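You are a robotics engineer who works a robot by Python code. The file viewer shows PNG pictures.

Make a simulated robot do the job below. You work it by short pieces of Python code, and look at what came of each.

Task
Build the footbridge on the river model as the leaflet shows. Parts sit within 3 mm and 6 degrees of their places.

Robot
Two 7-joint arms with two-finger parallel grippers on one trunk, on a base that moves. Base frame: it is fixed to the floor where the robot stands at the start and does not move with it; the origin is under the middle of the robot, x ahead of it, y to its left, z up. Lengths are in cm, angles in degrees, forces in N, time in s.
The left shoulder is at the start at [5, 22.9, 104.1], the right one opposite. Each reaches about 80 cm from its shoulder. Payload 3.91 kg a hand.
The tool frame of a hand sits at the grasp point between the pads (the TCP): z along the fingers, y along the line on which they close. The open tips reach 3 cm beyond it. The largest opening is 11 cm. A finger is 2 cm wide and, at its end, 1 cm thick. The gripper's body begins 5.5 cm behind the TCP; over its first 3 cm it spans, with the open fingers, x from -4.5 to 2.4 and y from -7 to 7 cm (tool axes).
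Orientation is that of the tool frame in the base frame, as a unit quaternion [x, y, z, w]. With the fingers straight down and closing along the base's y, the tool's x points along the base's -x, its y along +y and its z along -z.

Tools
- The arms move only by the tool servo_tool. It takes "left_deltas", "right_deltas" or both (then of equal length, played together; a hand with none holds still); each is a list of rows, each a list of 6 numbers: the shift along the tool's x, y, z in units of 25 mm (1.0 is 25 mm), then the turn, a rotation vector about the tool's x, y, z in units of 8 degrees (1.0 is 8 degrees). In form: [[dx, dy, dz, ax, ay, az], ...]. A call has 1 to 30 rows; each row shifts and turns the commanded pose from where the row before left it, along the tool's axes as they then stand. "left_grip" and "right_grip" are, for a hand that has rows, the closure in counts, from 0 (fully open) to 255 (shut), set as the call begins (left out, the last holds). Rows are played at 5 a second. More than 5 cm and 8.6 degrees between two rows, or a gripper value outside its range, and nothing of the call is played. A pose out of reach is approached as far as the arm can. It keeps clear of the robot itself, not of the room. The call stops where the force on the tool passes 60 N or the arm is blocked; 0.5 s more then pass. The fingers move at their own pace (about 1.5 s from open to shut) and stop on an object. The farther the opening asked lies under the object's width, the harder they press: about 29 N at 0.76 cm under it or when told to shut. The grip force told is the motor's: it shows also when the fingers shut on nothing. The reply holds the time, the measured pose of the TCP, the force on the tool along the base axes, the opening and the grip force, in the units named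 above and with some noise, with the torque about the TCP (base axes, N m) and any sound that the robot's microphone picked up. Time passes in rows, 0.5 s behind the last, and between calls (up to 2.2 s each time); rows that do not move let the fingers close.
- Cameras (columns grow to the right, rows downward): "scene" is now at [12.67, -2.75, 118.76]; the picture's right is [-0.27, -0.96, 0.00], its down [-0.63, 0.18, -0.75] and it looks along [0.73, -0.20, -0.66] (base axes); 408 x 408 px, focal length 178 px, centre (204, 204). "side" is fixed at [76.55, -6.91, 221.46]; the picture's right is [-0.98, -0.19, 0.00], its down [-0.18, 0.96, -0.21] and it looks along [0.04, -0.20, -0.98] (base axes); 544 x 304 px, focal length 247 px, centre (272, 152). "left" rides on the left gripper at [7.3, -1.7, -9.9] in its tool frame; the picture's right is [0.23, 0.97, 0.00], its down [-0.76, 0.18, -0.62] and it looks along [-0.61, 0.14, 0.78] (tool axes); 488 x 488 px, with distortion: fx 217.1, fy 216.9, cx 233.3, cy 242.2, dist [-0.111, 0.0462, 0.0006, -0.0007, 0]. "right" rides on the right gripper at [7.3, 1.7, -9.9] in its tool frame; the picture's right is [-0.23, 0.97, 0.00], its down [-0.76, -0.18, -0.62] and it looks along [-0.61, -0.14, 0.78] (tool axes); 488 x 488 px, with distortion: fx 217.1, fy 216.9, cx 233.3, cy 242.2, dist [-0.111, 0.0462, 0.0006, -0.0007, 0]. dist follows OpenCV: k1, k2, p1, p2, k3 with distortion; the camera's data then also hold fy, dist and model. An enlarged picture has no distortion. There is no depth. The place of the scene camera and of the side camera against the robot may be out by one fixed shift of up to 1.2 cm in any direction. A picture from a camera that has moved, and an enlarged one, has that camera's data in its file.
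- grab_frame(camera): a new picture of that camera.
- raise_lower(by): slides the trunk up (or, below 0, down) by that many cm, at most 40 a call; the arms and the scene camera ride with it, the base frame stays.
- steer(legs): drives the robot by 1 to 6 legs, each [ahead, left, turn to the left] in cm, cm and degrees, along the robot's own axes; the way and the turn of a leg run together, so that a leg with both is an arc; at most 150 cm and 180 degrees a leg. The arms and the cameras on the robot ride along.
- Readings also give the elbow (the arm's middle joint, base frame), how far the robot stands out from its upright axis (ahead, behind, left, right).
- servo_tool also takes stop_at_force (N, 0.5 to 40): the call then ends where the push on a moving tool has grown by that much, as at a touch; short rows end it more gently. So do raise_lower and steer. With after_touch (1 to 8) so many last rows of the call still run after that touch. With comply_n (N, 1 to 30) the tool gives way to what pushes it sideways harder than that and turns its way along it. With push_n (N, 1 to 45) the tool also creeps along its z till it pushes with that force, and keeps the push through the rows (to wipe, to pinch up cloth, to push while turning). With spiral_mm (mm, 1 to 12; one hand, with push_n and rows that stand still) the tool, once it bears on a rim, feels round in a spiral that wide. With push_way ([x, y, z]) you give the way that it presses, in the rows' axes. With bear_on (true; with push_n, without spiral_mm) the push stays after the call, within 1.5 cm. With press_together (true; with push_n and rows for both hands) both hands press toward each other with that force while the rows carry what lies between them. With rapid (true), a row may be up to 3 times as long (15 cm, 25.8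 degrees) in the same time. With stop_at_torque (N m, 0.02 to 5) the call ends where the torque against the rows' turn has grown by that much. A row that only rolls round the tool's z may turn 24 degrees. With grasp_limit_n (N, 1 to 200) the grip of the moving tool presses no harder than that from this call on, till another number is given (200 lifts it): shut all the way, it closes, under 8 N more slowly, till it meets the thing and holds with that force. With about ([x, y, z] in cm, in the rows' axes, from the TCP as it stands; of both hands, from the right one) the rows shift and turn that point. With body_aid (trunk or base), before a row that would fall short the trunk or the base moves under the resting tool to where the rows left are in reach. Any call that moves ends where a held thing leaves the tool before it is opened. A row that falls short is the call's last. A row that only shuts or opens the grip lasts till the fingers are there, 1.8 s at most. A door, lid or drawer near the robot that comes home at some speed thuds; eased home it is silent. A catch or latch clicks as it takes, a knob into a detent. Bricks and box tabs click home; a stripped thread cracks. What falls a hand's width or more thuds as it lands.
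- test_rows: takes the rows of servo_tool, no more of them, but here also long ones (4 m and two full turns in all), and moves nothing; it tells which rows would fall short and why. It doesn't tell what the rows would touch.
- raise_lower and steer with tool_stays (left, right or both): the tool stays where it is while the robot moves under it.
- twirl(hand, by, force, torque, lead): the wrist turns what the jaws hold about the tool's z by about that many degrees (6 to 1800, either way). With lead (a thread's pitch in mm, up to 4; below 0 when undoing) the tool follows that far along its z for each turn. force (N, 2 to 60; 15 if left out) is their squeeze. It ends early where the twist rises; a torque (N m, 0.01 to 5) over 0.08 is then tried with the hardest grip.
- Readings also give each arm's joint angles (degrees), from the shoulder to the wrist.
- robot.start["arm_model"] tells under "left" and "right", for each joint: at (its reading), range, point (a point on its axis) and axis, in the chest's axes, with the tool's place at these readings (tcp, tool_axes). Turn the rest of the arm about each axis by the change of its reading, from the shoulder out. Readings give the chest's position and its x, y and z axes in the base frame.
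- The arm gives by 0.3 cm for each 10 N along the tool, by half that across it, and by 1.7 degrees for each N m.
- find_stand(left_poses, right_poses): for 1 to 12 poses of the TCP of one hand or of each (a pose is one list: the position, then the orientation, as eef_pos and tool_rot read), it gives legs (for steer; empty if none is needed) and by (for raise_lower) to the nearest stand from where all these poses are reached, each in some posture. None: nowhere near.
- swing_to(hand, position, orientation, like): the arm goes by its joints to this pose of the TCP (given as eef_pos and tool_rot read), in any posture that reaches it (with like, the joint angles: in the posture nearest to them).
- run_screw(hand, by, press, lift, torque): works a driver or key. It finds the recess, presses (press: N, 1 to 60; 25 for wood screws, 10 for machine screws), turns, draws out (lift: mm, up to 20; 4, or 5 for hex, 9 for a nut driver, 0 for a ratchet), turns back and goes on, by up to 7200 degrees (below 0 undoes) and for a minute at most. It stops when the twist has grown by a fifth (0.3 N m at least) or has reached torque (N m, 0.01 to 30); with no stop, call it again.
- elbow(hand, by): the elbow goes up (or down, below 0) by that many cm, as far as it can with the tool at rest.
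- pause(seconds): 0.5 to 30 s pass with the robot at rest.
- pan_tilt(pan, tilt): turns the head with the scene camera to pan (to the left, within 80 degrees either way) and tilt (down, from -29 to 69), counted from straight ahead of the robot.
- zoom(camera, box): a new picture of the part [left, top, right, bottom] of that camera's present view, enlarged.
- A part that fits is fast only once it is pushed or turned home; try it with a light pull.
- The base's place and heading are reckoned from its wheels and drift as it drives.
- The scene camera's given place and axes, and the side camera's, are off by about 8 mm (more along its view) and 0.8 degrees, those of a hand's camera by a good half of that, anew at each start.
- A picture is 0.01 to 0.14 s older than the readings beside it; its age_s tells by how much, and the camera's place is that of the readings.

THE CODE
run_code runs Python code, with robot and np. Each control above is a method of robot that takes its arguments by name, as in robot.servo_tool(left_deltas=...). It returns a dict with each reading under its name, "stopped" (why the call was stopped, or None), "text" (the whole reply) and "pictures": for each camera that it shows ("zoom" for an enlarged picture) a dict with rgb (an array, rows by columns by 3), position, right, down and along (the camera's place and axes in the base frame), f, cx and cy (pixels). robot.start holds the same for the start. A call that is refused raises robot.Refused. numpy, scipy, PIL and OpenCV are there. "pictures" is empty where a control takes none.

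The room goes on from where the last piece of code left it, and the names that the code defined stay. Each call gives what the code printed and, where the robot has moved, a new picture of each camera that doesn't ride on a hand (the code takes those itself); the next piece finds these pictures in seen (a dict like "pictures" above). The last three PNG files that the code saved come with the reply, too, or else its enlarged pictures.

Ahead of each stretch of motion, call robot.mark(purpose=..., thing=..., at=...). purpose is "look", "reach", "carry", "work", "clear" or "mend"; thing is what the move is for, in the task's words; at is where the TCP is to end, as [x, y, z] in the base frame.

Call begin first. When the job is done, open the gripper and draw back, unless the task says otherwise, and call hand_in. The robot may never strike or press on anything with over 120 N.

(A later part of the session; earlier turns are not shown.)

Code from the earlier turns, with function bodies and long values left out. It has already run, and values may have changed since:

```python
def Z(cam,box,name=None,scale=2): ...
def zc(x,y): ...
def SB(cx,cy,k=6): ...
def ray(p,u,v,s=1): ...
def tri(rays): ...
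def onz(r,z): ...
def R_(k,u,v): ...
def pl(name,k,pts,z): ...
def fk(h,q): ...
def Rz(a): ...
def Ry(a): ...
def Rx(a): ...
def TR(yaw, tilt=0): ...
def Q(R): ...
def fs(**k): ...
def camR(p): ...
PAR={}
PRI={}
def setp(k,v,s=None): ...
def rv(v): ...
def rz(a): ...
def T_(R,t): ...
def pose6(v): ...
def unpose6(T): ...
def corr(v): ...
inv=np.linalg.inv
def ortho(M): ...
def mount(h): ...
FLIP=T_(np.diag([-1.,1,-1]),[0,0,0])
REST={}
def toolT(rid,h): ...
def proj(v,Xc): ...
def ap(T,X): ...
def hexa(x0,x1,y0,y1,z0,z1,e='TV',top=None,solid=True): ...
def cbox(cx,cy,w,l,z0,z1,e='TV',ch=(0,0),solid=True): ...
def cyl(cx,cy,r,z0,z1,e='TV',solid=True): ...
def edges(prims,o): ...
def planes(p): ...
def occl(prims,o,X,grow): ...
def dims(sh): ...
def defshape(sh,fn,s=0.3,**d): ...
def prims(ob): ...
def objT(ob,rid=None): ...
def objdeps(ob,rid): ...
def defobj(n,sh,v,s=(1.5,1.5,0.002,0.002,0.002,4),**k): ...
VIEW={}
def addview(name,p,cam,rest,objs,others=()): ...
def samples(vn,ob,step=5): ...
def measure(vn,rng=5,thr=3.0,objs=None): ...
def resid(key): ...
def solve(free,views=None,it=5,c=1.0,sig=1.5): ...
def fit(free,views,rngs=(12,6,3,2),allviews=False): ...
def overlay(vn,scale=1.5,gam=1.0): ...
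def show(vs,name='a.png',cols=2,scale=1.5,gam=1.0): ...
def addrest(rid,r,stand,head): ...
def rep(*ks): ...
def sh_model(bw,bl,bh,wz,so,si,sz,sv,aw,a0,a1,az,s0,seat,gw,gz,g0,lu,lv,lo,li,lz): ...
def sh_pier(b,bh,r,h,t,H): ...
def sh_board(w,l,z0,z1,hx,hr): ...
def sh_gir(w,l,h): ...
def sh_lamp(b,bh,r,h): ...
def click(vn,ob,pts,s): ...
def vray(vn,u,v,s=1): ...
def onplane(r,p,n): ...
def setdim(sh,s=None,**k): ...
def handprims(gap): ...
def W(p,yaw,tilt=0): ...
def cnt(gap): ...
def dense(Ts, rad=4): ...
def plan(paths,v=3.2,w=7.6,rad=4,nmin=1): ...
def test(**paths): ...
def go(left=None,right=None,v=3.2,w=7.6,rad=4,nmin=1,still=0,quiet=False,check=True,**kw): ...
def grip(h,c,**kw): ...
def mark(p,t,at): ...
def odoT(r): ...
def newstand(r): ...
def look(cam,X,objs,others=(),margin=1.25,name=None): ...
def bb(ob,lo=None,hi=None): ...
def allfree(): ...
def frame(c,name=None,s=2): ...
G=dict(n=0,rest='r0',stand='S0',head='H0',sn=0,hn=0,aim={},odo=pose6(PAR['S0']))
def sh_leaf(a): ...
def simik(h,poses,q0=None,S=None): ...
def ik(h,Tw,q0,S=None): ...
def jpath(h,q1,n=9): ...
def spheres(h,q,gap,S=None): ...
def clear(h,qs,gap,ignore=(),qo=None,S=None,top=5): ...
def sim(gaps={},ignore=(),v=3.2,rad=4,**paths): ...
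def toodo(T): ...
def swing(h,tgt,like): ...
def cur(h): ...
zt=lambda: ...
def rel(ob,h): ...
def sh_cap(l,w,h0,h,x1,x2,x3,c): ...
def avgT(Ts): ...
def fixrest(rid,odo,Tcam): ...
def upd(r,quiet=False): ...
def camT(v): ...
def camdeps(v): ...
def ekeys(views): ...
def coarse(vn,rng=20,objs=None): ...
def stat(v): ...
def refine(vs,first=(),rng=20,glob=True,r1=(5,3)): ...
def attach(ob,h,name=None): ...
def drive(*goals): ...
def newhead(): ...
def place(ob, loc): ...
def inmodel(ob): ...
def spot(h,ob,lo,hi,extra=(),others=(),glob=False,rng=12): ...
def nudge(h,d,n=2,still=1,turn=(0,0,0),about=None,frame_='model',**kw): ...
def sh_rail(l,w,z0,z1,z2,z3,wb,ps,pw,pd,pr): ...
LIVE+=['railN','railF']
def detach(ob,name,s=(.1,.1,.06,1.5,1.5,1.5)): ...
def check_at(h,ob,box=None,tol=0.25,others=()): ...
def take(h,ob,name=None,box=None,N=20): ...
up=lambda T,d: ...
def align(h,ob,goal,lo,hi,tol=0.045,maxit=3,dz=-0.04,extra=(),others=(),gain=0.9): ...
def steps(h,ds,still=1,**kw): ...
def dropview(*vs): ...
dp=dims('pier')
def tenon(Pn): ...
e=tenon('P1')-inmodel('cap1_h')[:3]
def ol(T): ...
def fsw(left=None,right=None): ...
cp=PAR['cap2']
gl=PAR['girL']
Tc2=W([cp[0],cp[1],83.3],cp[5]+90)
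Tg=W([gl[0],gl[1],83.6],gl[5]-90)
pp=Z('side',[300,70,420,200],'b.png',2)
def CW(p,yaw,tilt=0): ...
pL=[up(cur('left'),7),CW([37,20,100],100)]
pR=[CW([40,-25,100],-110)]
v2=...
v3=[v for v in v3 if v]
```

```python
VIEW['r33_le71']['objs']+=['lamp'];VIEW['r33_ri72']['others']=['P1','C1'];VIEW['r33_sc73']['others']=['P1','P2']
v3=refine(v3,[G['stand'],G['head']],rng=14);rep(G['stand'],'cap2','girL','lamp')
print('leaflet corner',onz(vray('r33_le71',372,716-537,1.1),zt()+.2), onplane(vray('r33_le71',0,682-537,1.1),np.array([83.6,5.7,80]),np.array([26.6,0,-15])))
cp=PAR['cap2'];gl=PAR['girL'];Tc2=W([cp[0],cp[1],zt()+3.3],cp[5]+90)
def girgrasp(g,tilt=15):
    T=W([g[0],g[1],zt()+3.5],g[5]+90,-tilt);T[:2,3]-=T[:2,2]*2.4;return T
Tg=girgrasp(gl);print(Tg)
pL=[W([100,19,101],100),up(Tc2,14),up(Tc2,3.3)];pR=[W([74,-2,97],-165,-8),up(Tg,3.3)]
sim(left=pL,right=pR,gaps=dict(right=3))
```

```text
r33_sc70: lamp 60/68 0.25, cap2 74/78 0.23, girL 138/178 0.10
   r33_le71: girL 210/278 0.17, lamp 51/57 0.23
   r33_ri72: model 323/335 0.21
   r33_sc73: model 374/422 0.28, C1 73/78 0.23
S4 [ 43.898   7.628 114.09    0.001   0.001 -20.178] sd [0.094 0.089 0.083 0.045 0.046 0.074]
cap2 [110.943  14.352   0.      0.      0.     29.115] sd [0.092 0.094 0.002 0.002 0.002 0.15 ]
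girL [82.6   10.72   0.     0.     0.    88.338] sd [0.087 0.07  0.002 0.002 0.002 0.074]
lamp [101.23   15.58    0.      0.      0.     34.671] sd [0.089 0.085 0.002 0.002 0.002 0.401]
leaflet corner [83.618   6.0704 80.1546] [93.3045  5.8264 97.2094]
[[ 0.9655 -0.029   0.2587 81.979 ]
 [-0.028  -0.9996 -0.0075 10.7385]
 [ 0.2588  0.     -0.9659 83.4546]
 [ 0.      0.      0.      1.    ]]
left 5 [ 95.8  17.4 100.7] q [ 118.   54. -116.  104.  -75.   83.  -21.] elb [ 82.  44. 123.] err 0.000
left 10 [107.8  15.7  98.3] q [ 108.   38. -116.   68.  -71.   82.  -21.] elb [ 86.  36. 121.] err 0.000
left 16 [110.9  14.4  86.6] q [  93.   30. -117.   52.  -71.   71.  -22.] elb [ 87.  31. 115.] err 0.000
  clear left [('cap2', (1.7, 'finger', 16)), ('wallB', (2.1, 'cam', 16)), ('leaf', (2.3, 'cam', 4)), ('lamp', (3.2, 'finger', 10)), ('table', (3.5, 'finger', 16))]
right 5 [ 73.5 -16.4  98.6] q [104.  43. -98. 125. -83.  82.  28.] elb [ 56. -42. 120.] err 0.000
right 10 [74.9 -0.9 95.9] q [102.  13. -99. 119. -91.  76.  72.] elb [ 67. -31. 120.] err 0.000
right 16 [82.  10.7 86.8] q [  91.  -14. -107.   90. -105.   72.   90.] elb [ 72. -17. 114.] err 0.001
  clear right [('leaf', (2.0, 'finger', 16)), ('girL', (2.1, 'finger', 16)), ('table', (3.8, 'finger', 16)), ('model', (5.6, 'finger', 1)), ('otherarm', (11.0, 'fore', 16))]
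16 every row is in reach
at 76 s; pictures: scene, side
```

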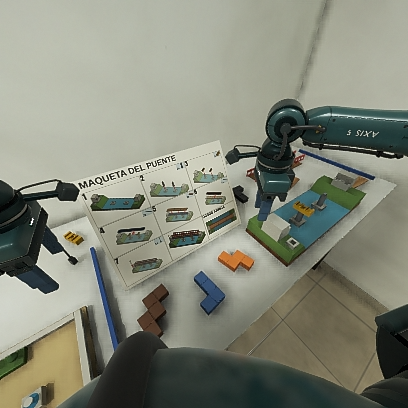

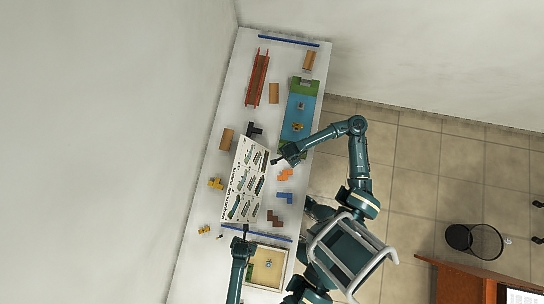

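```python
PAR['leaf'][1]=0.2;PRI['leaf'][0][1]=0.2
pL=[W([97,23,101],100),W([110.9,16.5,99],119),up(Tc2,3.3)];pR=[W([74,-2,97],-165,-8),up(Tg,3.3)]
sim(left=pL+[Tc2],right=pR+[Tg],gaps=dict(right=2.6))
r=go(left=pL,right=pR,right_grip=cnt(2.6),still=1)
v2=refine([look('left',bb('cap2'),['cap2']),look('right',bb('girL',(-1,-8,0),(1,6,2)),['girL'],['leaf']),look('left',bb('lamp',(-1,-1,0),(1,1,6)),['lamp','girL']),look('scene',bb('girL',(-3,-20,0),(3,10,2)),['girL'])])
print(rel('cap2','left'),rel('girL','right'));rep(*ekeys(v2));show(v2,'a.png',4,0.95)
```

```text
left 5 [ 95.   21.2 100.8] q [ 120.   61. -117.  107.  -77.   85.  -21.] elb [ 79.  47. 122.] err 0.000
left 11 [110.3  16.6  97.8] q [ 106.   36. -116.   60.  -70.   82.  -22.] elb [ 86.  34. 120.] err 0.000
left 17 [110.9  14.4  83.3] q [  89.   28. -118.   49.  -71.   69.  -23.] elb [ 87.  30. 113.] err 0.001
  clear left [('table', (0.2, 'finger', 17)), ('cap2', (0.2, 'finger', 16)), ('wallB', (2.1, 'cam', 17)), ('leaf', (3.0, 'cam', 4)), ('lamp', (3.4, 'body', 14))]
right 5 [ 73.4 -16.5  98.6] q [104.  43. -98. 125. -83.  82.  28.] elb [ 56. -42. 120.] err 0.000
right 11 [76.1  1.4 94.3] q [ 100.    8. -100.  115.  -94.   75.   77.] elb [ 69. -28. 119.] err 0.000
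right 17 [82.  10.7 83.5] q [  88.  -14. -111.   88. -108.   69.   90.] elb [ 72. -17. 112.] err 0.001
  clear right [('girL', (0.3, 'finger', 17)), ('table', (0.5, 'finger', 17)), ('leaf', (2.0, 'finger', 17)), ('model', (5.6, 'finger', 1)), ('otherarm', (11.3, 'fore', 16))]
17 every row is in reach
r34 t 79.5 stopped None chest [43.92, 7.94, 114.03] {'stops so far': 1}
  left [110.9   14.43  86.58   0.13   0.09 118.95] F [-0.1, 0.1, 0.1] gap 7.57 0.0 elb [ 87.  32. 114.] q [  93.   30. -117.   53.  -72.   72.  -22.]
  right [ 81.86  10.74  86.75   0.1   14.7  178.27] F [-0.7, 0.2, -0.2] gap 2.58 0.1 elb [ 72. -17. 114.] q [  91.  -14. -107.   90. -104.   72.   90.]
  miss left [-0.05  0.07  0.02] [-0.14  0.07 -0.16]
  miss right [-0.12  0.   -0.  ] [-0.09  0.3  -0.08]
   r34_le74: cap2 398/426 0.19
   r34_ri75: girL 312/326 0.22
   r34_le76: girL 0/2 9.00
   r34_sc77: girL 69/102 0.26
[ -0.053   0.022  -6.668   0.084  -0.122 -89.807] [  1.044   0.008  -6.797  14.705  -0.156 -89.915]
e_r34_left [ 0.011 -0.018 -0.017  0.002 -0.01   0.001] sd [0.042 0.041 0.047 0.058 0.058 0.056]
e_r34_right [ 0.004 -0.015 -0.014 -0.032 -0.001 -0.001] sd [0.06  0.035 0.056 0.058 0.06  0.046]
e_r34_scene [ 0.005  0.001  0.006 -0.    -0.001 -0.   ] sd [0.068 0.079 0.074 0.03  0.029 0.03 ]
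at 80 s; pictures: scene, side, a.png
```

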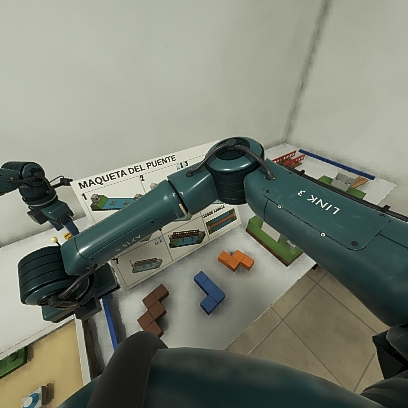

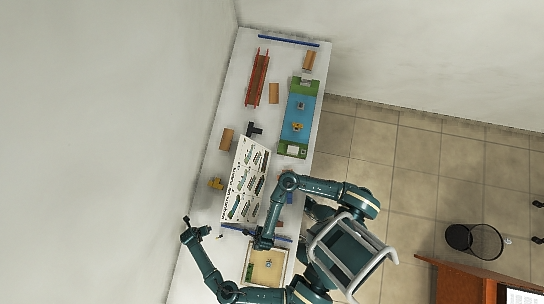

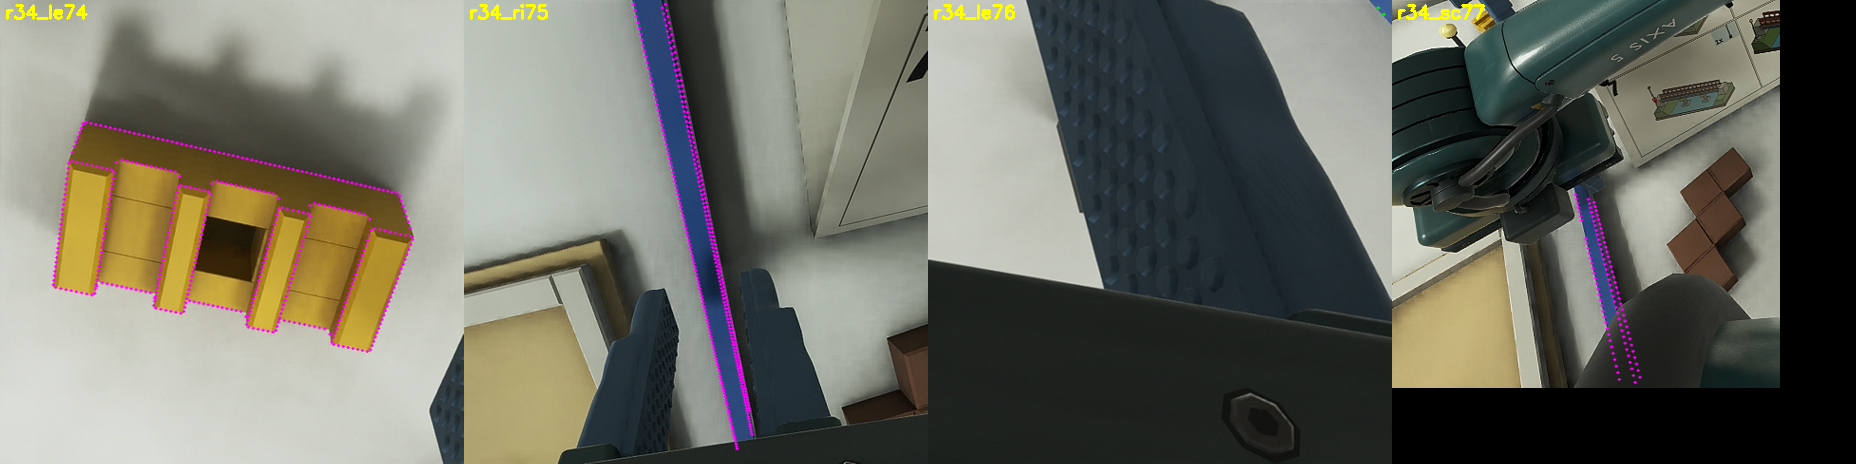

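```python
dropview('r34_sc77','r34_le76')
cp=PAR['cap2'];gl=PAR['girL'];Tc2=W([cp[0],cp[1],zt()+3.3],cp[5]+90);Tg=girgrasp(gl)
r=go(left=[Tc2],right=[Tg],v=1.6)
va=check_at('left','cap2')+check_at('right','girL',((-1,-8,0),(1,6,2)))
attach('cap2','left');attach('girL','right')
r=upd(robot.servo_tool(left_deltas=[[0]*6],right_deltas=[[0]*6],left_grip=255,right_grip=255,grasp_limit_n=25))
PRI['girL_h'][1][:]=[.06,.04,.06,.5,1,1]
vb=refine([look('left',bb('cap2_h'),['cap2_h']),look('right',bb('girL_h',(-1,-8,0),(1,6,2)),['girL_h'])],['cap2_h','girL_h'],glob=False);rep('cap2_h','girL_h')
show(va+vb,'a.png',4,0.95)
Tcar=CW([46,-25,101],-90,-15)
pL=[up(cur('left'),16),W([98,25,101],105),CW([35,22,100],90)]
c=cur('right')[:3,3]
pR=[up(cur('right'),15),W([80,3,101],-145,-15),W([78,-10,101],-115,-15),Tcar]
sim(left=pL,right=pR)
def heldclear(h,ob,ps,qo=None):
    E=edges(prims(ob),np.array([50,0,50])).reshape(-1,3);lo=E.min(0);hi=E.max(0);X0=np.array([[x,y,z] for x in(lo[0],hi[0]) for y in np.linspace(lo[1],hi[1],41) for z in(lo[2],hi[2])]);best={};o='left' if h=='right' else 'right'
    for i,T in enumerate(ps):
        C=ap(T@FLIP@pose6(PAR[ob]),X0);D={}
        for o2 in LIVE:
            X=ap(inv(objT(o2)),C);D[o2]=np.min([(X@N.T-d).max(1) for N,d in(planes(p) for p in prims(o2) if p['solid'])],0)
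        D['wallR']=C[:,1]+115.2;D['torso']=np.linalg.norm(C[:,:2]-PAR[G['stand']][:2],axis=1)-np.clip(20-(110-C[:,2])*0.48,5,20)
        C2,R2,_=spheres(o,REST[G['rest']]['q'][o] if qo is None else qo[min(i,len(qo)-1)],7);D['otherarm']=(np.linalg.norm(C[:,None]-C2[None],axis=2)-R2[None]).min(1)
        for k,d in D.items():
            if k not in best or d.min()<best[k][0]:best[k]=(round(float(d.min()),1),i)
    print('  held',ob,sorted(best.items(),key=lambda x:x[1][0])[:5])
ps=plan(dict(left=pL,right=pR))[1];heldclear('right','girL_h',ps['right'],[a[0] for a in simik('left',ps['left'])]);heldclear('left','cap2_h',ps['left'])
```

```text
r35 t 80.9 stopped None chest [43.91, 7.92, 114.03] {'stops so far': 1}
  left [110.92  14.37  83.2   -0.11   0.02 119.34] F [-0.4, -0.4, 0.4] gap 7.57 0.1 elb [ 87.  31. 112.] q [  89.   29. -117.   50.  -72.   68.  -23.]
  right [ 82.09  10.65  83.48  -0.37  15.05 178.29] F [-0.5, 0.3, -0.7] gap 2.58 0.0 elb [ 72. -17. 112.] q [  87.  -14. -110.   88. -108.   69.   90.]
  miss left [-0.02  0.01 -0.05] [ 0.04 -0.11  0.21]
  miss right [ 0.11 -0.09  0.03] [ 0.36 -0.06  0.  ]
   r35_le78: cap2 381/418 0.21
rel [  0.043  -0.022  -3.229   0.009   0.111 -90.193]
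   r35_ri79: girL 207/322 0.15
rel [  0.415  -0.078  -3.485  15.039   0.362 -89.907]
cap2_h [  0.0429  -0.0223  -3.2285   0.0089   0.1112 -90.193 ]
girL_h [  0.4149  -0.078   -3.485   15.0392   0.3625 -89.9071]
r36 t 81.8 stopped None chest [43.91, 7.93, 114.03] {'left_mean force': [-0.03, 0.05, 0.11], 'right_mean force': [0.35, -0.05, -0.15], 'stops so far': 1}
  left [110.92  14.38  83.21  -0.13   0.06 119.34] F [0.6, 0.8, -0.7] gap 5.97 22.8 elb [ 87.  31. 112.] q [  89.   29. -117.   50.  -72.   68.  -23.]
  right [ 82.05  10.68  83.49  -0.09  15.41 178.29] F [0.1, -0.3, 0.0] gap 0.9 23.6 elb [ 72. -16. 112.] q [  88.  -14. -111.   88. -108.   69.   91.]
   r36_le80: cap2_h 337/370 0.19
   r36_ri81: girL_h 182/182 0.12
cap2_h [  0.021   0.019  -3.249  -0.084   0.256 -90.076] sd [0.008 0.007 0.012 0.178 0.218 0.122]
girL_h [  0.408   0.033  -3.457  14.819   2.247 -89.831] sd [0.06  0.013 0.054 0.458 0.3   0.118]
left 7 [110.6  14.6  97.3] q [ 104.   32. -115.   57.  -70.   82.  -21.] elb [ 87.  32. 120.] err 0.000
left 14 [ 98.6  23.7 100.8] q [ 119.   61. -118.   99.  -77.   86.  -21.] elb [ 80.  47. 121.] err 0.000
left 22 [ 84.4  16.2 100. ] q [ 121.   58. -114.  128.  -76.   82.  -25.] elb [ 80.  46. 123.] err 0.001
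  clear left [('table', (0.1, 'finger', 0)), ('wallB', (2.1, 'cam', 0)), ('lamp', (3.6, 'body', 0)), ('leaf', (3.7, 'fore', 6)), ('otherarm', (9.8, 'upper', 4))]
right 7 [81.2  7.6 99.5] q [102.  -2. -93. 101. -93.  79.  71.] elb [ 70. -23. 120.] err 0.000
right 14 [ 78.2  -9.5 101. ] q [ 97.  34. -88. 116. -82.  78.   0.] elb [ 60. -39. 118.] err 0.000
right 22 [ 78.5 -31.7 101. ] q [ 94.  59. -86. 101. -75.  87. -47.] elb [ 48. -46. 116.] err 0.001
  clear right [('table', (0.5, 'finger', 0)), ('leaf', (2.0, 'cam', 0)), ('model', (6.8, 'finger', 20)), ('otherarm', (9.8, 'fore', 4)), ('lamp', (12.4, 'cam', 1))]
22 every row is in reach
  held girL_h [('leaf', (2.9, 11)), ('lamp', (3.0, 0)), ('otherarm', (4.2, 5)), ('torso', (4.6, 7)), ('model', (6.3, 19))]
  held cap2_h [('otherarm', (1.8, 22)), ('lamp', (4.3, 8)), ('leaf', (8.2, 22)), ('torso', (23.6, 22)), ('boardF', (42.9, 6))]
at 82 s; pictures: scene, side, a.png
```

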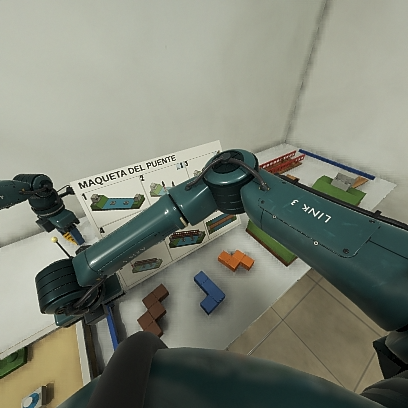

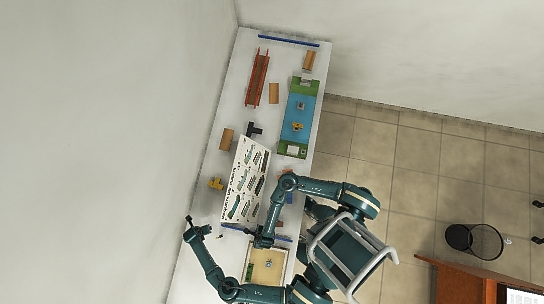

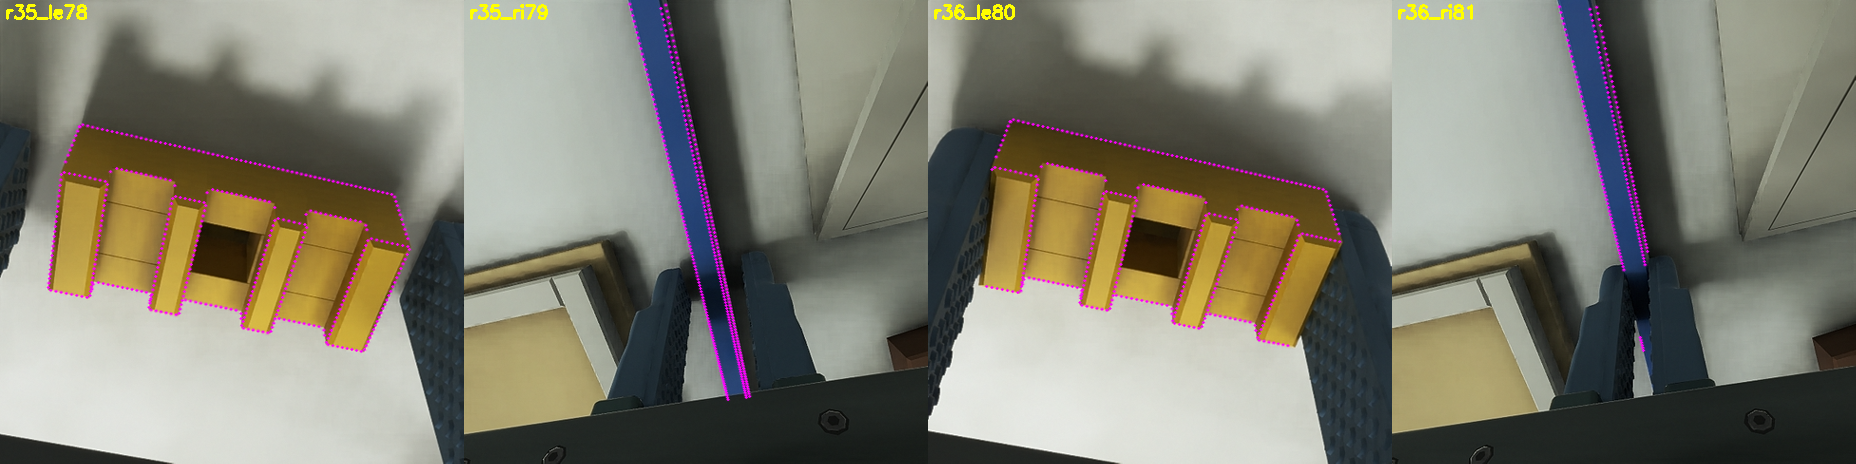

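```python
PRI['girL_h'][0][4]=0;PRI['girL_h'][1][4]=0.05;PAR['girL_h'][4]=0
pL=[up(cur('left'),17),W([101,25,102],105),CW([35,22,100],90)]
pR=[up(cur('right'),15),W([80,7,100],-142,-15),W([77,-5,101],-113,-15),Tcar]
sim(left=pL,right=pR);ps=plan(dict(left=pL,right=pR))[1];heldclear('right','girL_h',ps['right'],[a[0] for a in simik('left',ps['left'])])
mark('carry','pier cap and girder',pL[-1]);r=go(left=pL,right=pR)
vb=refine([look('left',bb('cap2_h'),['cap2_h']),look('right',bb('girL_h',(-1,0,0),(1,8,2)),['girL_h']),look('scene',bb('girL_h',(-1,-21,0),(1,-10,2)),['girL_h']),look('scene',bb('girL_h',(-1,10,0),(1,21,2)),['girL_h'])],['cap2_h','girL_h'],glob=False);rep('cap2_h','girL_h')
show(vb,'a.png',2,1.5)
```

```text
left 8 [110.6  14.7  98.6] q [ 105.   33. -115.   57.  -70.   83.  -21.] elb [ 86.  33. 120.] err 0.000
left 16 [ 97.9  23.4 101.6] q [ 120.   61. -117.  100.  -76.   87.  -26.] elb [ 79.  47. 122.] err 0.000
left 24 [ 84.4  16.2 100. ] q [ 120.   58. -114.  128.  -76.   82.  -25.] elb [ 80.  46. 122.] err 0.001
  clear left [('table', (0.1, 'finger', 0)), ('wallB', (2.1, 'cam', 0)), ('lamp', (3.6, 'body', 0)), ('leaf', (3.7, 'fore', 6)), ('otherarm', (9.7, 'upper', 5))]
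right 8 [80.9  8.6 99.3] q [101.  -3. -93. 100. -93.  78.  64.] elb [ 70. -22. 120.] err 0.000
right 16 [ 77.3  -9.8 101. ] q [ 97.  35. -87. 118. -81.  79.  -5.] elb [ 60. -40. 117.] err 0.000
right 24 [ 78.5 -31.7 101. ] q [ 94.  59. -86. 101. -75.  87. -47.] elb [ 48. -46. 116.] err 0.001
  clear right [('table', (0.5, 'finger', 0)), ('leaf', (2.0, 'cam', 0)), ('model', (6.8, 'finger', 22)), ('otherarm', (9.7, 'fore', 5)), ('lamp', (12.4, 'cam', 1))]
24 every row is in reach
  held girL_h [('lamp', (3.0, 0)), ('leaf', (4.0, 4)), ('otherarm', (4.1, 2)), ('torso', (4.6, 7)), ('model', (6.3, 17))]
r37 t 87.1 stopped None chest [43.99, 7.9, 113.99] {'stops so far': 1}
  left [84.17 16.07 99.97 -0.12  0.05 69.8 ] F [0.0, 1.3, 0.2] gap 5.97 22.6 elb [ 80.  46. 122.] q [ 120.   58. -113.  128.  -76.   83.  -24.]
  right [  78.44  -31.73  100.77   -0.35   15.14 -110.32] F [0.4, -0.1, -0.4] gap 0.89 23.8 elb [ 49. -45. 115.] q [ 93.  59. -85. 100. -75.  87. -48.]
  miss left [-0.19 -0.15 -0.03] [-0.09 -0.1  -0.01]
  miss right [-0.02 -0.04 -0.23] [ 0.25  0.28 -0.09]
   r37_le82: cap2_h 325/370 0.18
   r37_ri83: girL_h 17/17 0.11
   r37_sc84: girL_h 127/181 0.39
   r37_sc85: girL_h 146/201 0.29
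cap2_h [  0.026   0.017  -3.252   0.177   0.168 -90.105] sd [0.008 0.007 0.013 0.186 0.227 0.126]
girL_h [  0.418  -0.039  -3.449  15.499   0.011 -90.08 ] sd [0.052 0.01  0.051 0.141 0.05  0.15 ]
at 87 s; pictures: scene, side, a.png
```

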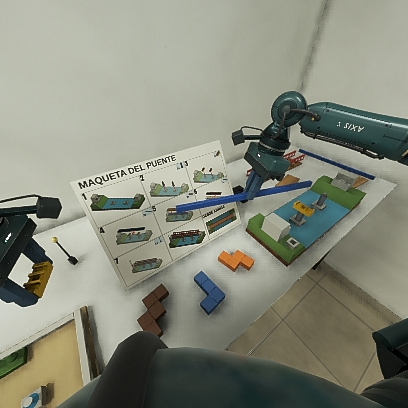

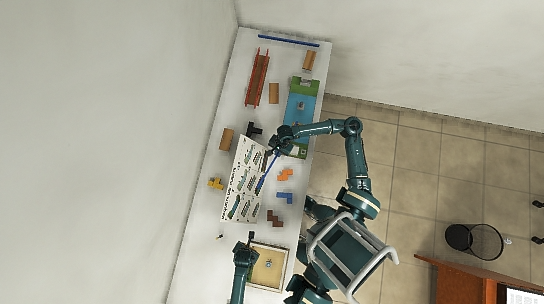

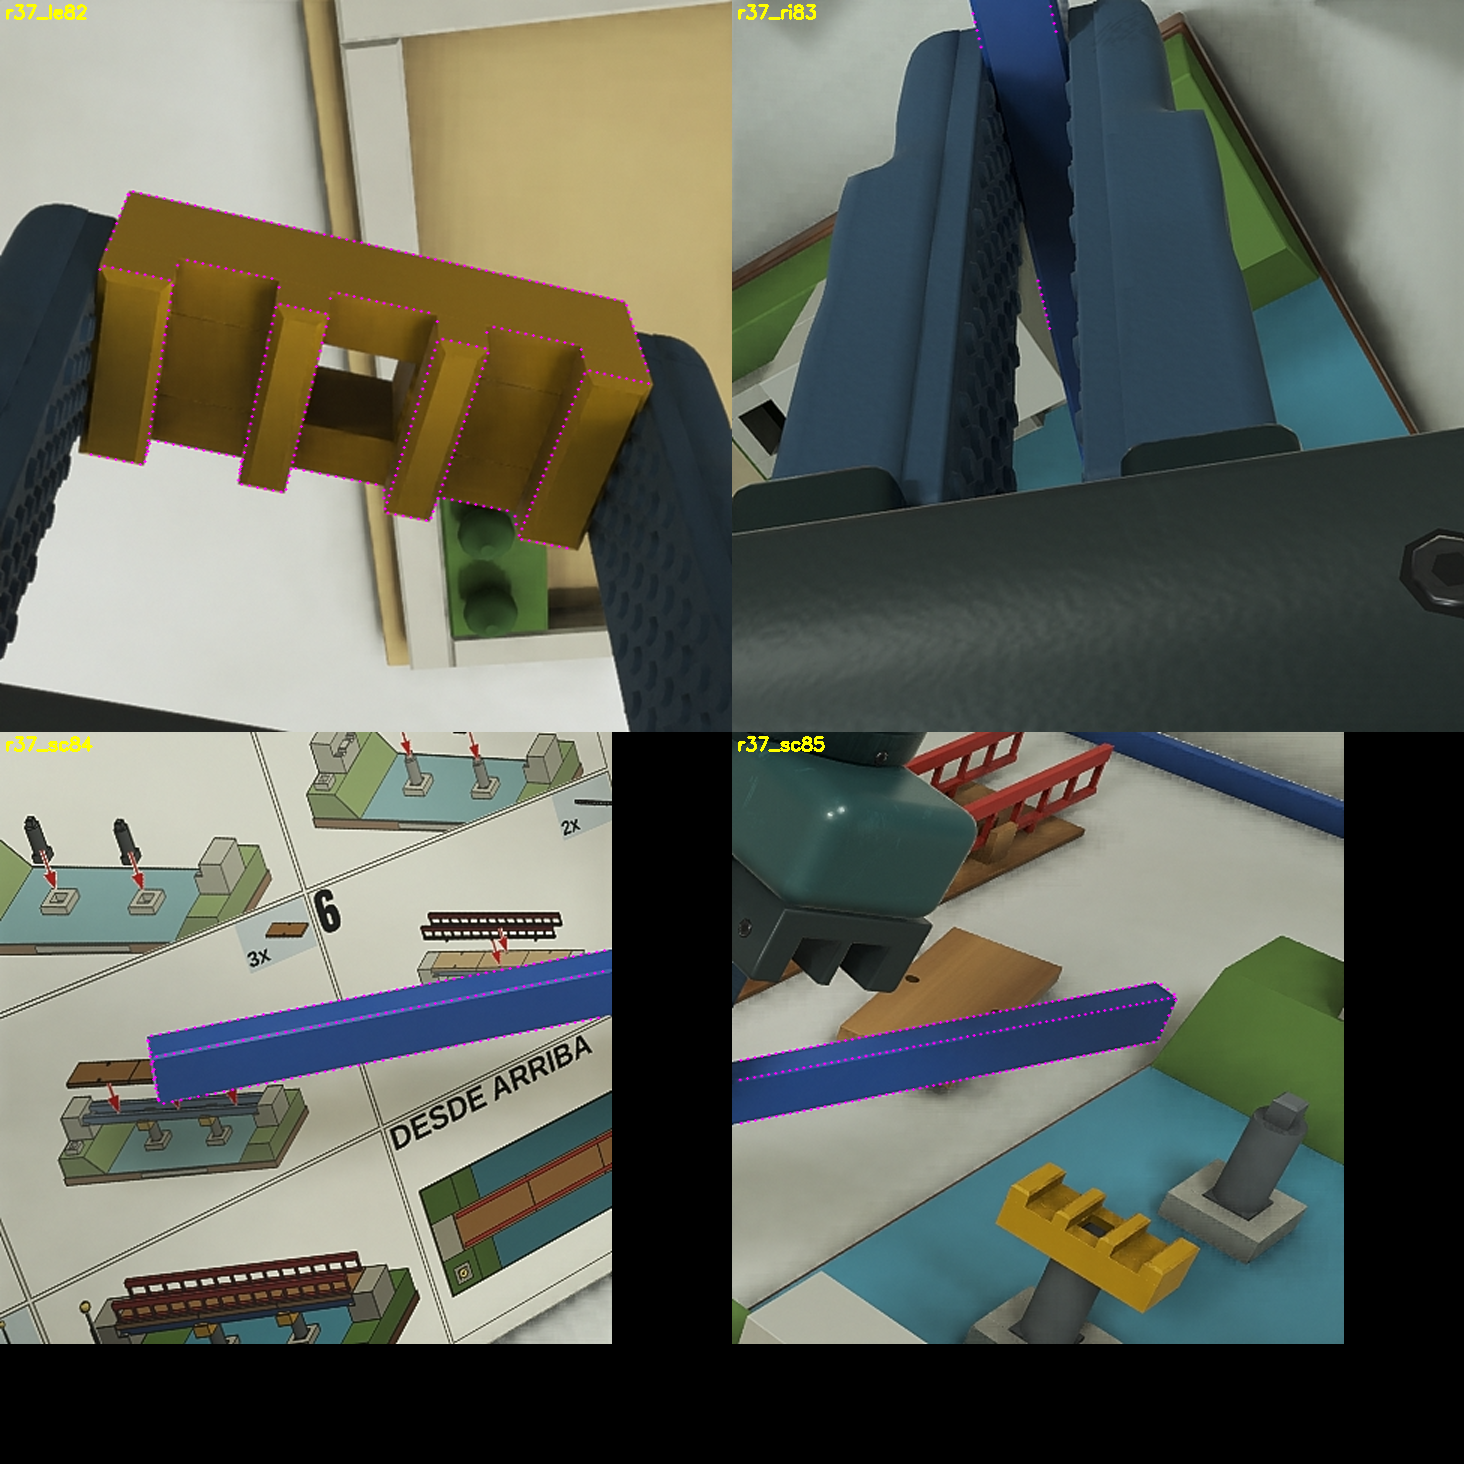

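```python
mark('carry','pier cap',[70.6,-65.7,90.5]);r=drive((37,-51.5,0))
v3=[look('right',bb('model',(-4,-10,1),(8,-4,9)),['model','P2'],['girL_h']),look('scene',bb('model',(-8,4,0),(8,24,11)),['model','C1'],['P1','girL_h','cap2_h']),look('scene',bb('model',(-8,-24,0),(8,-4,11)),['model','P2'],['girL_h']),look('left',bb('model',(-8,15,0),(8,24,11)),['model'],['cap2_h'])]
v3=refine(v3,[G['stand'],G['head']],rng=25);rep(G['stand'],'P2','C1');show(v3,'a.png',2,1.2)
tg=place('cap2_h',[*tenon('P2')[:2],1.67+dp['H']+2.2,0,0,0]);print(unpose6(tg@FLIP))
pL=[up(tg,4),tg];sim(left=pL)
```

```text
legs [[3.6, -59.8, 20.2]]
r38 t 92.8 stopped None chest [38.19, -51.12, 113.89] {'stops so far': 1}
  left [ 72.21 -28.85  99.82  -0.08   0.04  91.09] F [-0.7, -0.1, -1.4] gap 5.97 22.7 elb [ 58.  -2. 122.] q [ 120.   58. -113.  128.  -76.   83.  -24.]
  right [ 84.22 -75.49 100.75  -0.29  15.1  -89.  ] F [0.0, 0.1, 0.0] gap 0.89 23.4 elb [ 62. -99. 115.] q [ 93.  59. -85. 100. -75.  87. -48.]
stand [ 37.7175 -51.3509 113.9447   0.       0.       1.1359]
   r38_ri86: model 327/455 0.12, P2 25/98 0.91
   r38_sc87: model 298/363 0.21, C1 97/98 0.20
   r38_sc88: model 249/293 0.20, P2 39/56 0.14
   r38_le89: model 163/175 0.19
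S5 [ 37.262 -51.643 114.      0.009  -0.008   0.804] sd [0.084 0.092 0.073 0.046 0.046 0.089]
P2 [ 0.015 -6.974  1.677 -0.14  -0.054  0.142] sd [0.026 0.022 0.019 0.24  0.261 0.949]
C1 [  -0.01     7.05     7.227   -0.171   -0.148 -179.79 ] sd [0.012 0.012 0.017 0.31  0.244 0.135]
[ 70.647  -65.6355  93.7241  -0.2089   0.0652  89.1146]
left 5 [ 71.5 -41.7  99.2] q [ 116.   33. -109.  123.  -74.   75.   -6.] elb [ 66. -13. 125.] err 0.000
left 10 [ 71.  -56.5  98.3] q [ 112.    5. -104.  105.  -71.   73.    3.] elb [ 71. -27. 125.] err 0.000
left 15 [ 70.6 -65.6  93.7] q [ 106.  -13. -106.   88.  -73.   71.    4.] elb [ 71. -37. 122.] err 0.001
  clear left [('P2', (2.5, 'finger', 15)), ('otherarm', (4.0, 'cam', 13)), ('model', (4.9, 'finger', 5)), ('C1', (6.0, 'finger', 11)), ('P1', (6.9, 'finger', 11))]
15 every row is in reach
at 93 s; pictures: scene, side, a.png
```

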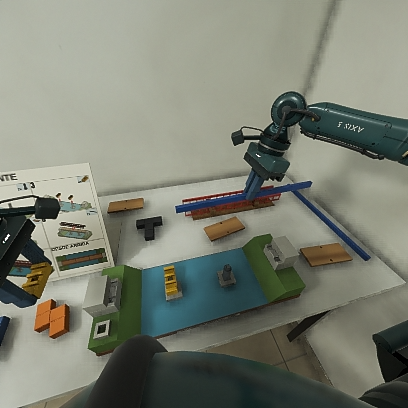

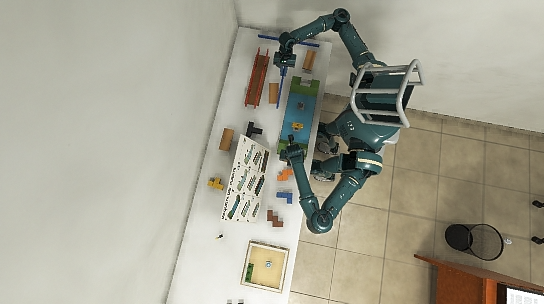

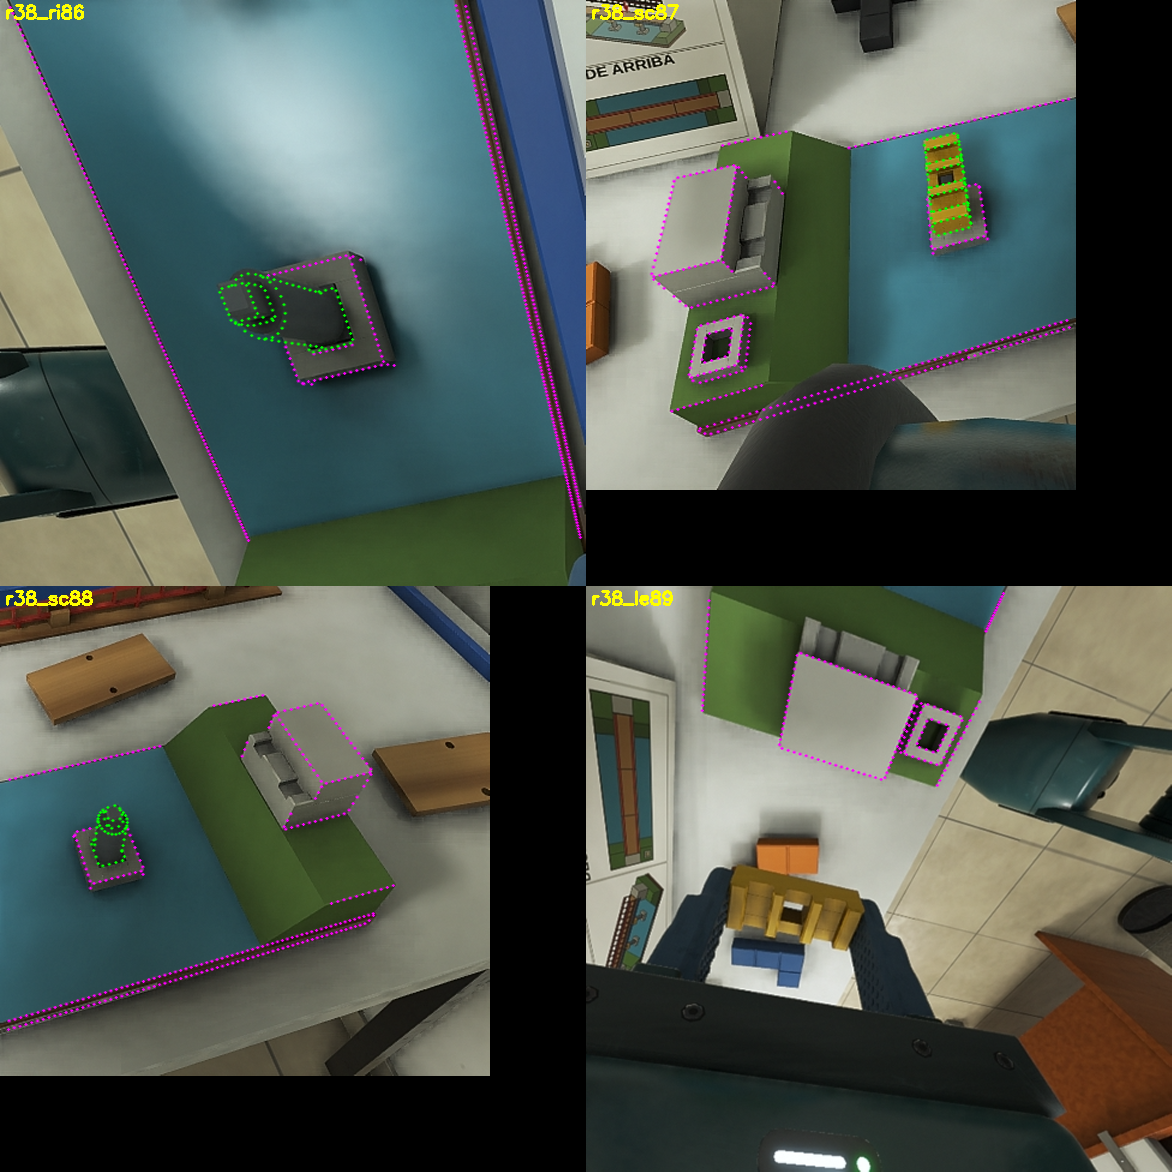

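```python
dropview('r38_ri86');solve(allfree())
tg=place('cap2_h',[*tenon('P2')[:2],1.67+dp['H']+2.0,0,0,0]);pL=[up(tg,4),tg]
r=go(left=pL,still=1)
v2=refine([look('left',np.r_[bb('cap2_h'),bb('P2',(-2,-2,0),(2,2,6.7))],['cap2_h','P2','model'],margin=1.1),look('left',bb('P2',(-2,-2,0),(2,2,6.7)),['P2','model'],['cap2_h'],margin=1.0),
  look('right',np.r_[bb('cap2_h'),bb('P2',(-2,-2,0),(2,2,6.7))],['P2','cap2_h'],['model'])],['cap2_h','P2'])
rep('P2','cap2_h',G['stand'],*ekeys(v2));print(inmodel('cap2_h'),tenon('P2'));show(v2,'a.png',3,1.2,.8)
```

```text
r39 t 96.2 stopped None chest [38.2, -51.16, 113.93] {'stops so far': 1}
  left [ 70.71 -65.56  93.68  -0.32   0.1   89.14] F [-0.3, 0.2, 0.7] gap 5.97 22.2 elb [ 72. -36. 122.] q [ 106.  -12. -106.   89.  -73.   71.    4.]
  right [ 83.84 -76.06 100.86  -0.27  15.1  -89.05] F [-0.3, 0.2, -0.8] gap 0.89 24.0 elb [ 62. -99. 115.] q [ 93.  59. -85. 100. -76.  87. -48.]
  miss left [0.08 0.06 0.15] [-0.03 -0.09  0.02]
   r39_le90: cap2_h 365/404 0.28, P2 111/142 0.25, model 139/139 0.10
   r39_le91: P2 146/204 0.29, model 194/194 0.15
   r39_ri92: P2 36/54 0.24, cap2_h 88/91 0.22
P2 [ 0.04  -6.958  1.684  0.018 -0.377 -0.181] sd [0.006 0.011 0.017 0.103 0.098 0.265]
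cap2_h [  0.027   0.016  -3.248   0.052   0.225 -90.057] sd [0.021 0.018 0.035 0.124 0.131 0.082]
S5 [ 37.258 -51.695 113.992   0.009   0.001   0.835] sd [0.081 0.092 0.07  0.047 0.046 0.093]
e_r39_left [-0.044  0.023 -0.005 -0.006  0.01   0.   ] sd [0.038 0.042 0.042 0.055 0.053 0.054]
e_r39_right [-0.048 -0.008  0.018  0.01  -0.006 -0.009] sd [0.041 0.047 0.05  0.057 0.054 0.057]
[-0.1   -6.843 10.42  -0.056 -0.075 -0.213] [-0.0037 -6.9596  8.33  ]
at 96 s; pictures: scene, side, a.png
```

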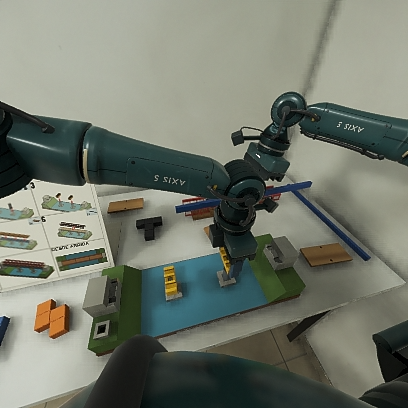

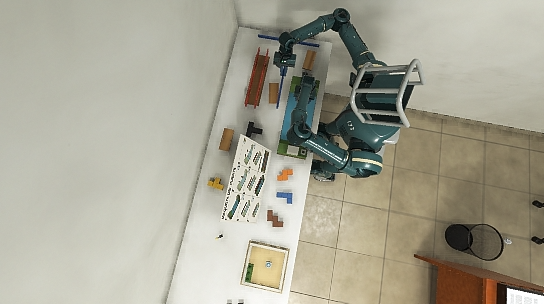

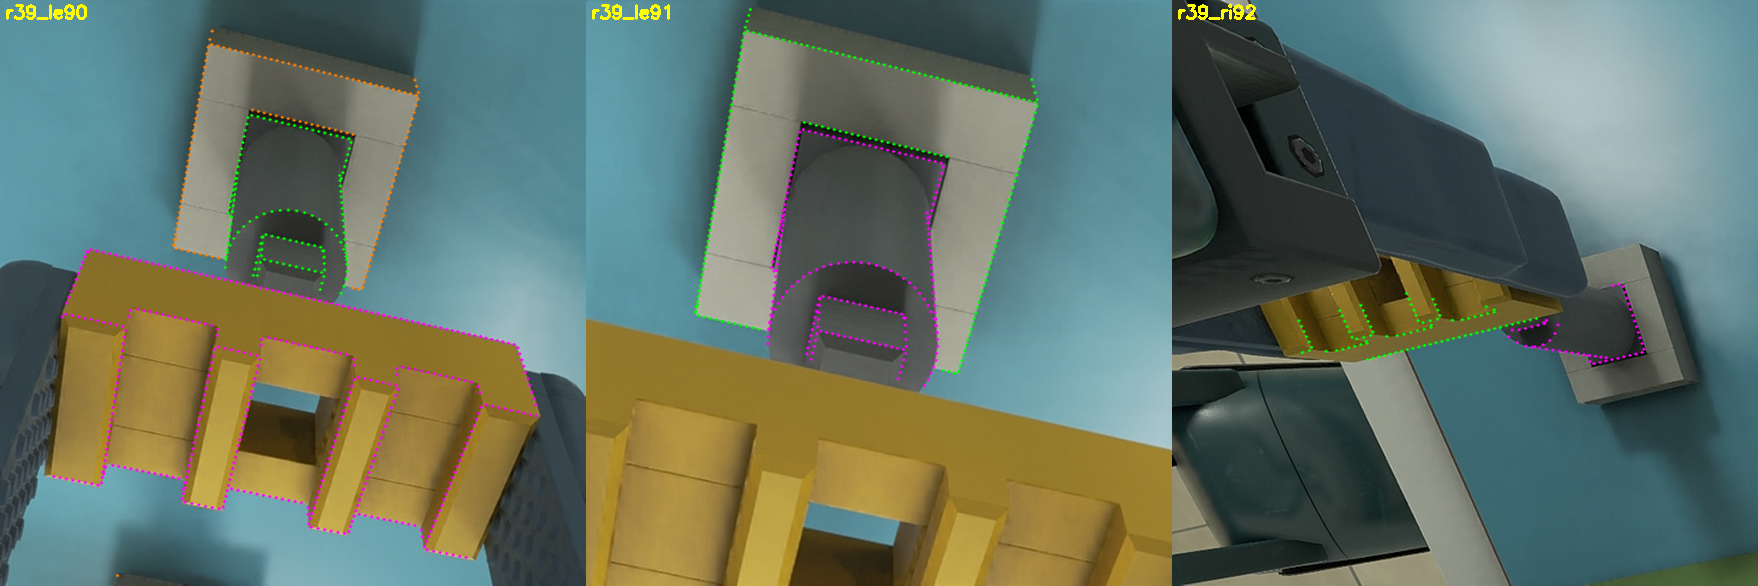

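```python
e=tenon('P2')+[0,0,0.25]-inmodel('cap2_h')[:3]
r=steps('left',[e*[.5,.5,.4],e*[.5,.5,.4],e*[0,0,.2]])
v3=spot('left','cap2_h',(-2,-9,1.7),(2,-5,3),extra=['P2']);e=tenon('P2')-inmodel('cap2_h')[:3];print(e)
if np.abs(e[:2]).max()<0.14:
    r=steps('left',[[e[0]*.7,e[1]*.7,-0.08]]+[[0,0,-0.17]]*9,stop_at_force=4)
    v3+=spot('left','cap2_h',(-2,-9,1.7),(2,-5,3),extra=['P2'])
show(v3,'a.png',2,1.3,.8)
```

```text
r40 t 97.2 stopped None chest [38.19, -51.16, 113.93] {'stops so far': 1}
  asked [ 0.096 -0.117 -1.84 ] moved [-0.02 -0.26 -1.86] F [-0.2, -0.2, 0.5] tq [-0.01, 0.01, -0.01] gap 5.97
   r40_le93: cap2_h 393/426 0.23, model 126/126 0.14, P2 69/84 0.27
in model [-0.116 -7.096  8.552 -0.263 -0.044 -0.206] in hand [  0.02    0.015  -3.235  -0.204   0.282 -90.054]
[ 0.1123  0.1364 -0.222 ]
r41 t 99.7 stopped stopped in row 10 (left hand): the force on the tool changed by as much as was asked; the commanded pose now lies on the row's line, as far along as the tool got chest [38.19, -51.16, 113.93] {'stops so far': 1}
  asked [ 0.079  0.095 -1.61 ] moved [ 0.08  0.16 -1.39] F [0.5, -0.7, -1.2] tq [0.0, 0.03, 0.03] gap 5.97
   r41_le94: cap2_h 388/429 0.18, model 124/125 0.22, P2 51/62 0.36
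in model [ 0.038 -6.936  7.212 -0.225 -0.206 -0.26 ] in hand [  0.018   0.009  -3.227  -0.156   0.095 -90.097]
at 100 s; pictures: scene, side, a.png
```

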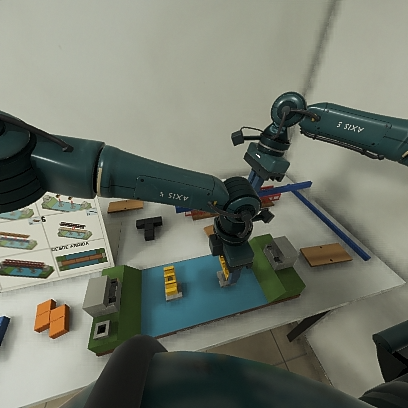

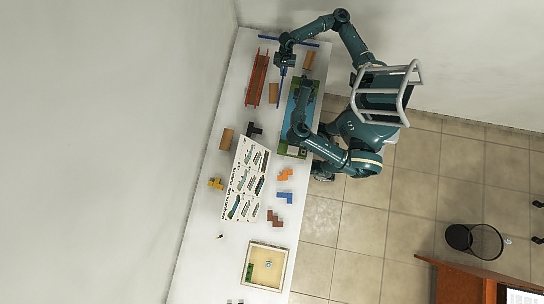

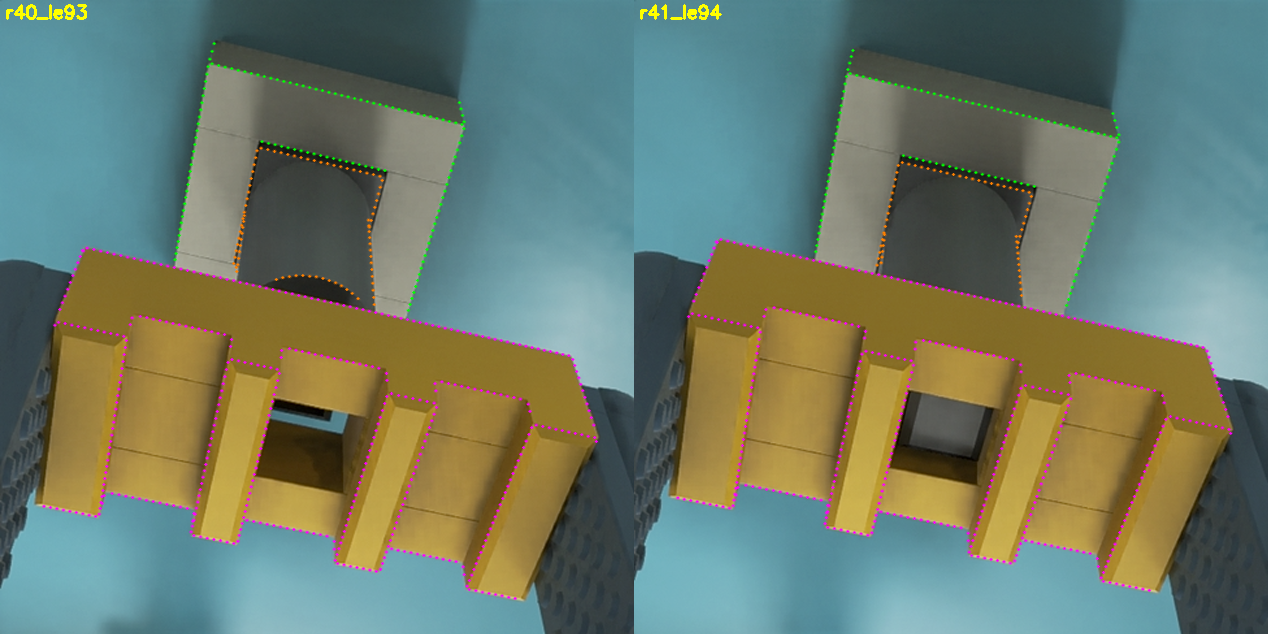

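```python
detach('cap2_h','C2');Lpark=W([66.5,-32,99.5],30);mark('clear','pier cap',Lpark);r=grip('left',cnt(7.6))
tg=place('girL_h',[1.7,0,11.7,0,0,180]);print(unpose6(tg@FLIP))
pL=[up(cur('left'),8),W([68,-45,99.5],55),Lpark];Tm=up(tg,4);Tm[:2,3]+=[8,-10];pR=[Tm,up(tg,2),tg]
sim(left=pL,right=pR,rad=3);ps=plan(dict(left=pL,right=pR),rad=3)[1];heldclear('right','girL_h',ps['right'],[a[0] for a in simik('left',ps['left'])])
```

```text
r42 t 100.3 stopped None chest [38.19, -51.16, 113.93] {'left_mean force': [0.07, 0.31, 0.33], 'right_mean force': [0.07, 0.39, -0.78], 'stops so far': 1}
  left [ 70.62 -65.6   90.35  -0.29   0.07  88.88] F [0.4, -0.4, -0.2] gap 7.59 0.0 elb [ 72. -37. 120.] q [ 103.  -13. -110.   88.  -76.   68.    4.]
  right [ 83.64 -76.12 100.8   -0.27  15.1  -89.3 ] F [1.7, -0.4, -0.2] gap 0.89 23.6 elb [ 62. -99. 115.] q [ 93.  59. -85. 100. -76.  87. -48.]
[ 72.4823 -59.2055  95.0818  -0.0082  15.4749 -90.916 ]
left 5 [ 69.9 -59.9  98.7] q [ 111.   -1. -102.  101.  -71.   75.   -4.] elb [ 71. -31. 125.] err 0.000
left 10 [ 68.  -44.7  99.5] q [ 113.   29. -102.  127.  -75.   78.  -32.] elb [ 68. -15. 124.] err 0.000
left 15 [ 66.5 -32.   99.5] q [ 114.   58. -104.  139.  -77.   85.  -72.] elb [ 58.  -3. 121.] err 0.000
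  clear left [('C2', (0.2, 'finger', 1)), ('otherarm', (1.5, 'cam', 3)), ('P2', (2.0, 'finger', 0)), ('model', (4.4, 'finger', 0)), ('C1', (6.5, 'finger', 5))]
right 5 [ 80.7 -70.   99.3] q [ 92.  55. -86. 110. -78.  82. -34.] elb [ 62. -99. 115.] err 0.000
right 10 [ 75.8 -63.4  97.9] q [ 92.  49. -88. 121. -83.  78. -17.] elb [ 65. -96. 115.] err 0.000
right 15 [ 72.5 -59.2  95.1] q [ 90.  43. -91. 125. -89.  74.  -6.] elb [ 67. -94. 114.] err 0.000
  clear right [('otherarm', (1.5, 'body', 3)), ('C2', (4.7, 'finger', 15)), ('C1', (4.8, 'finger', 15)), ('P2', (4.9, 'finger', 15)), ('P1', (5.0, 'finger', 15))]
15 every row is in reach
  held girL_h [('model', (0.5, 15)), ('C1', (2.6, 15)), ('C2', (2.6, 15)), ('otherarm', (3.0, 12)), ('P1', (3.4, 15))]
at 100 s; pictures: scene, side
```

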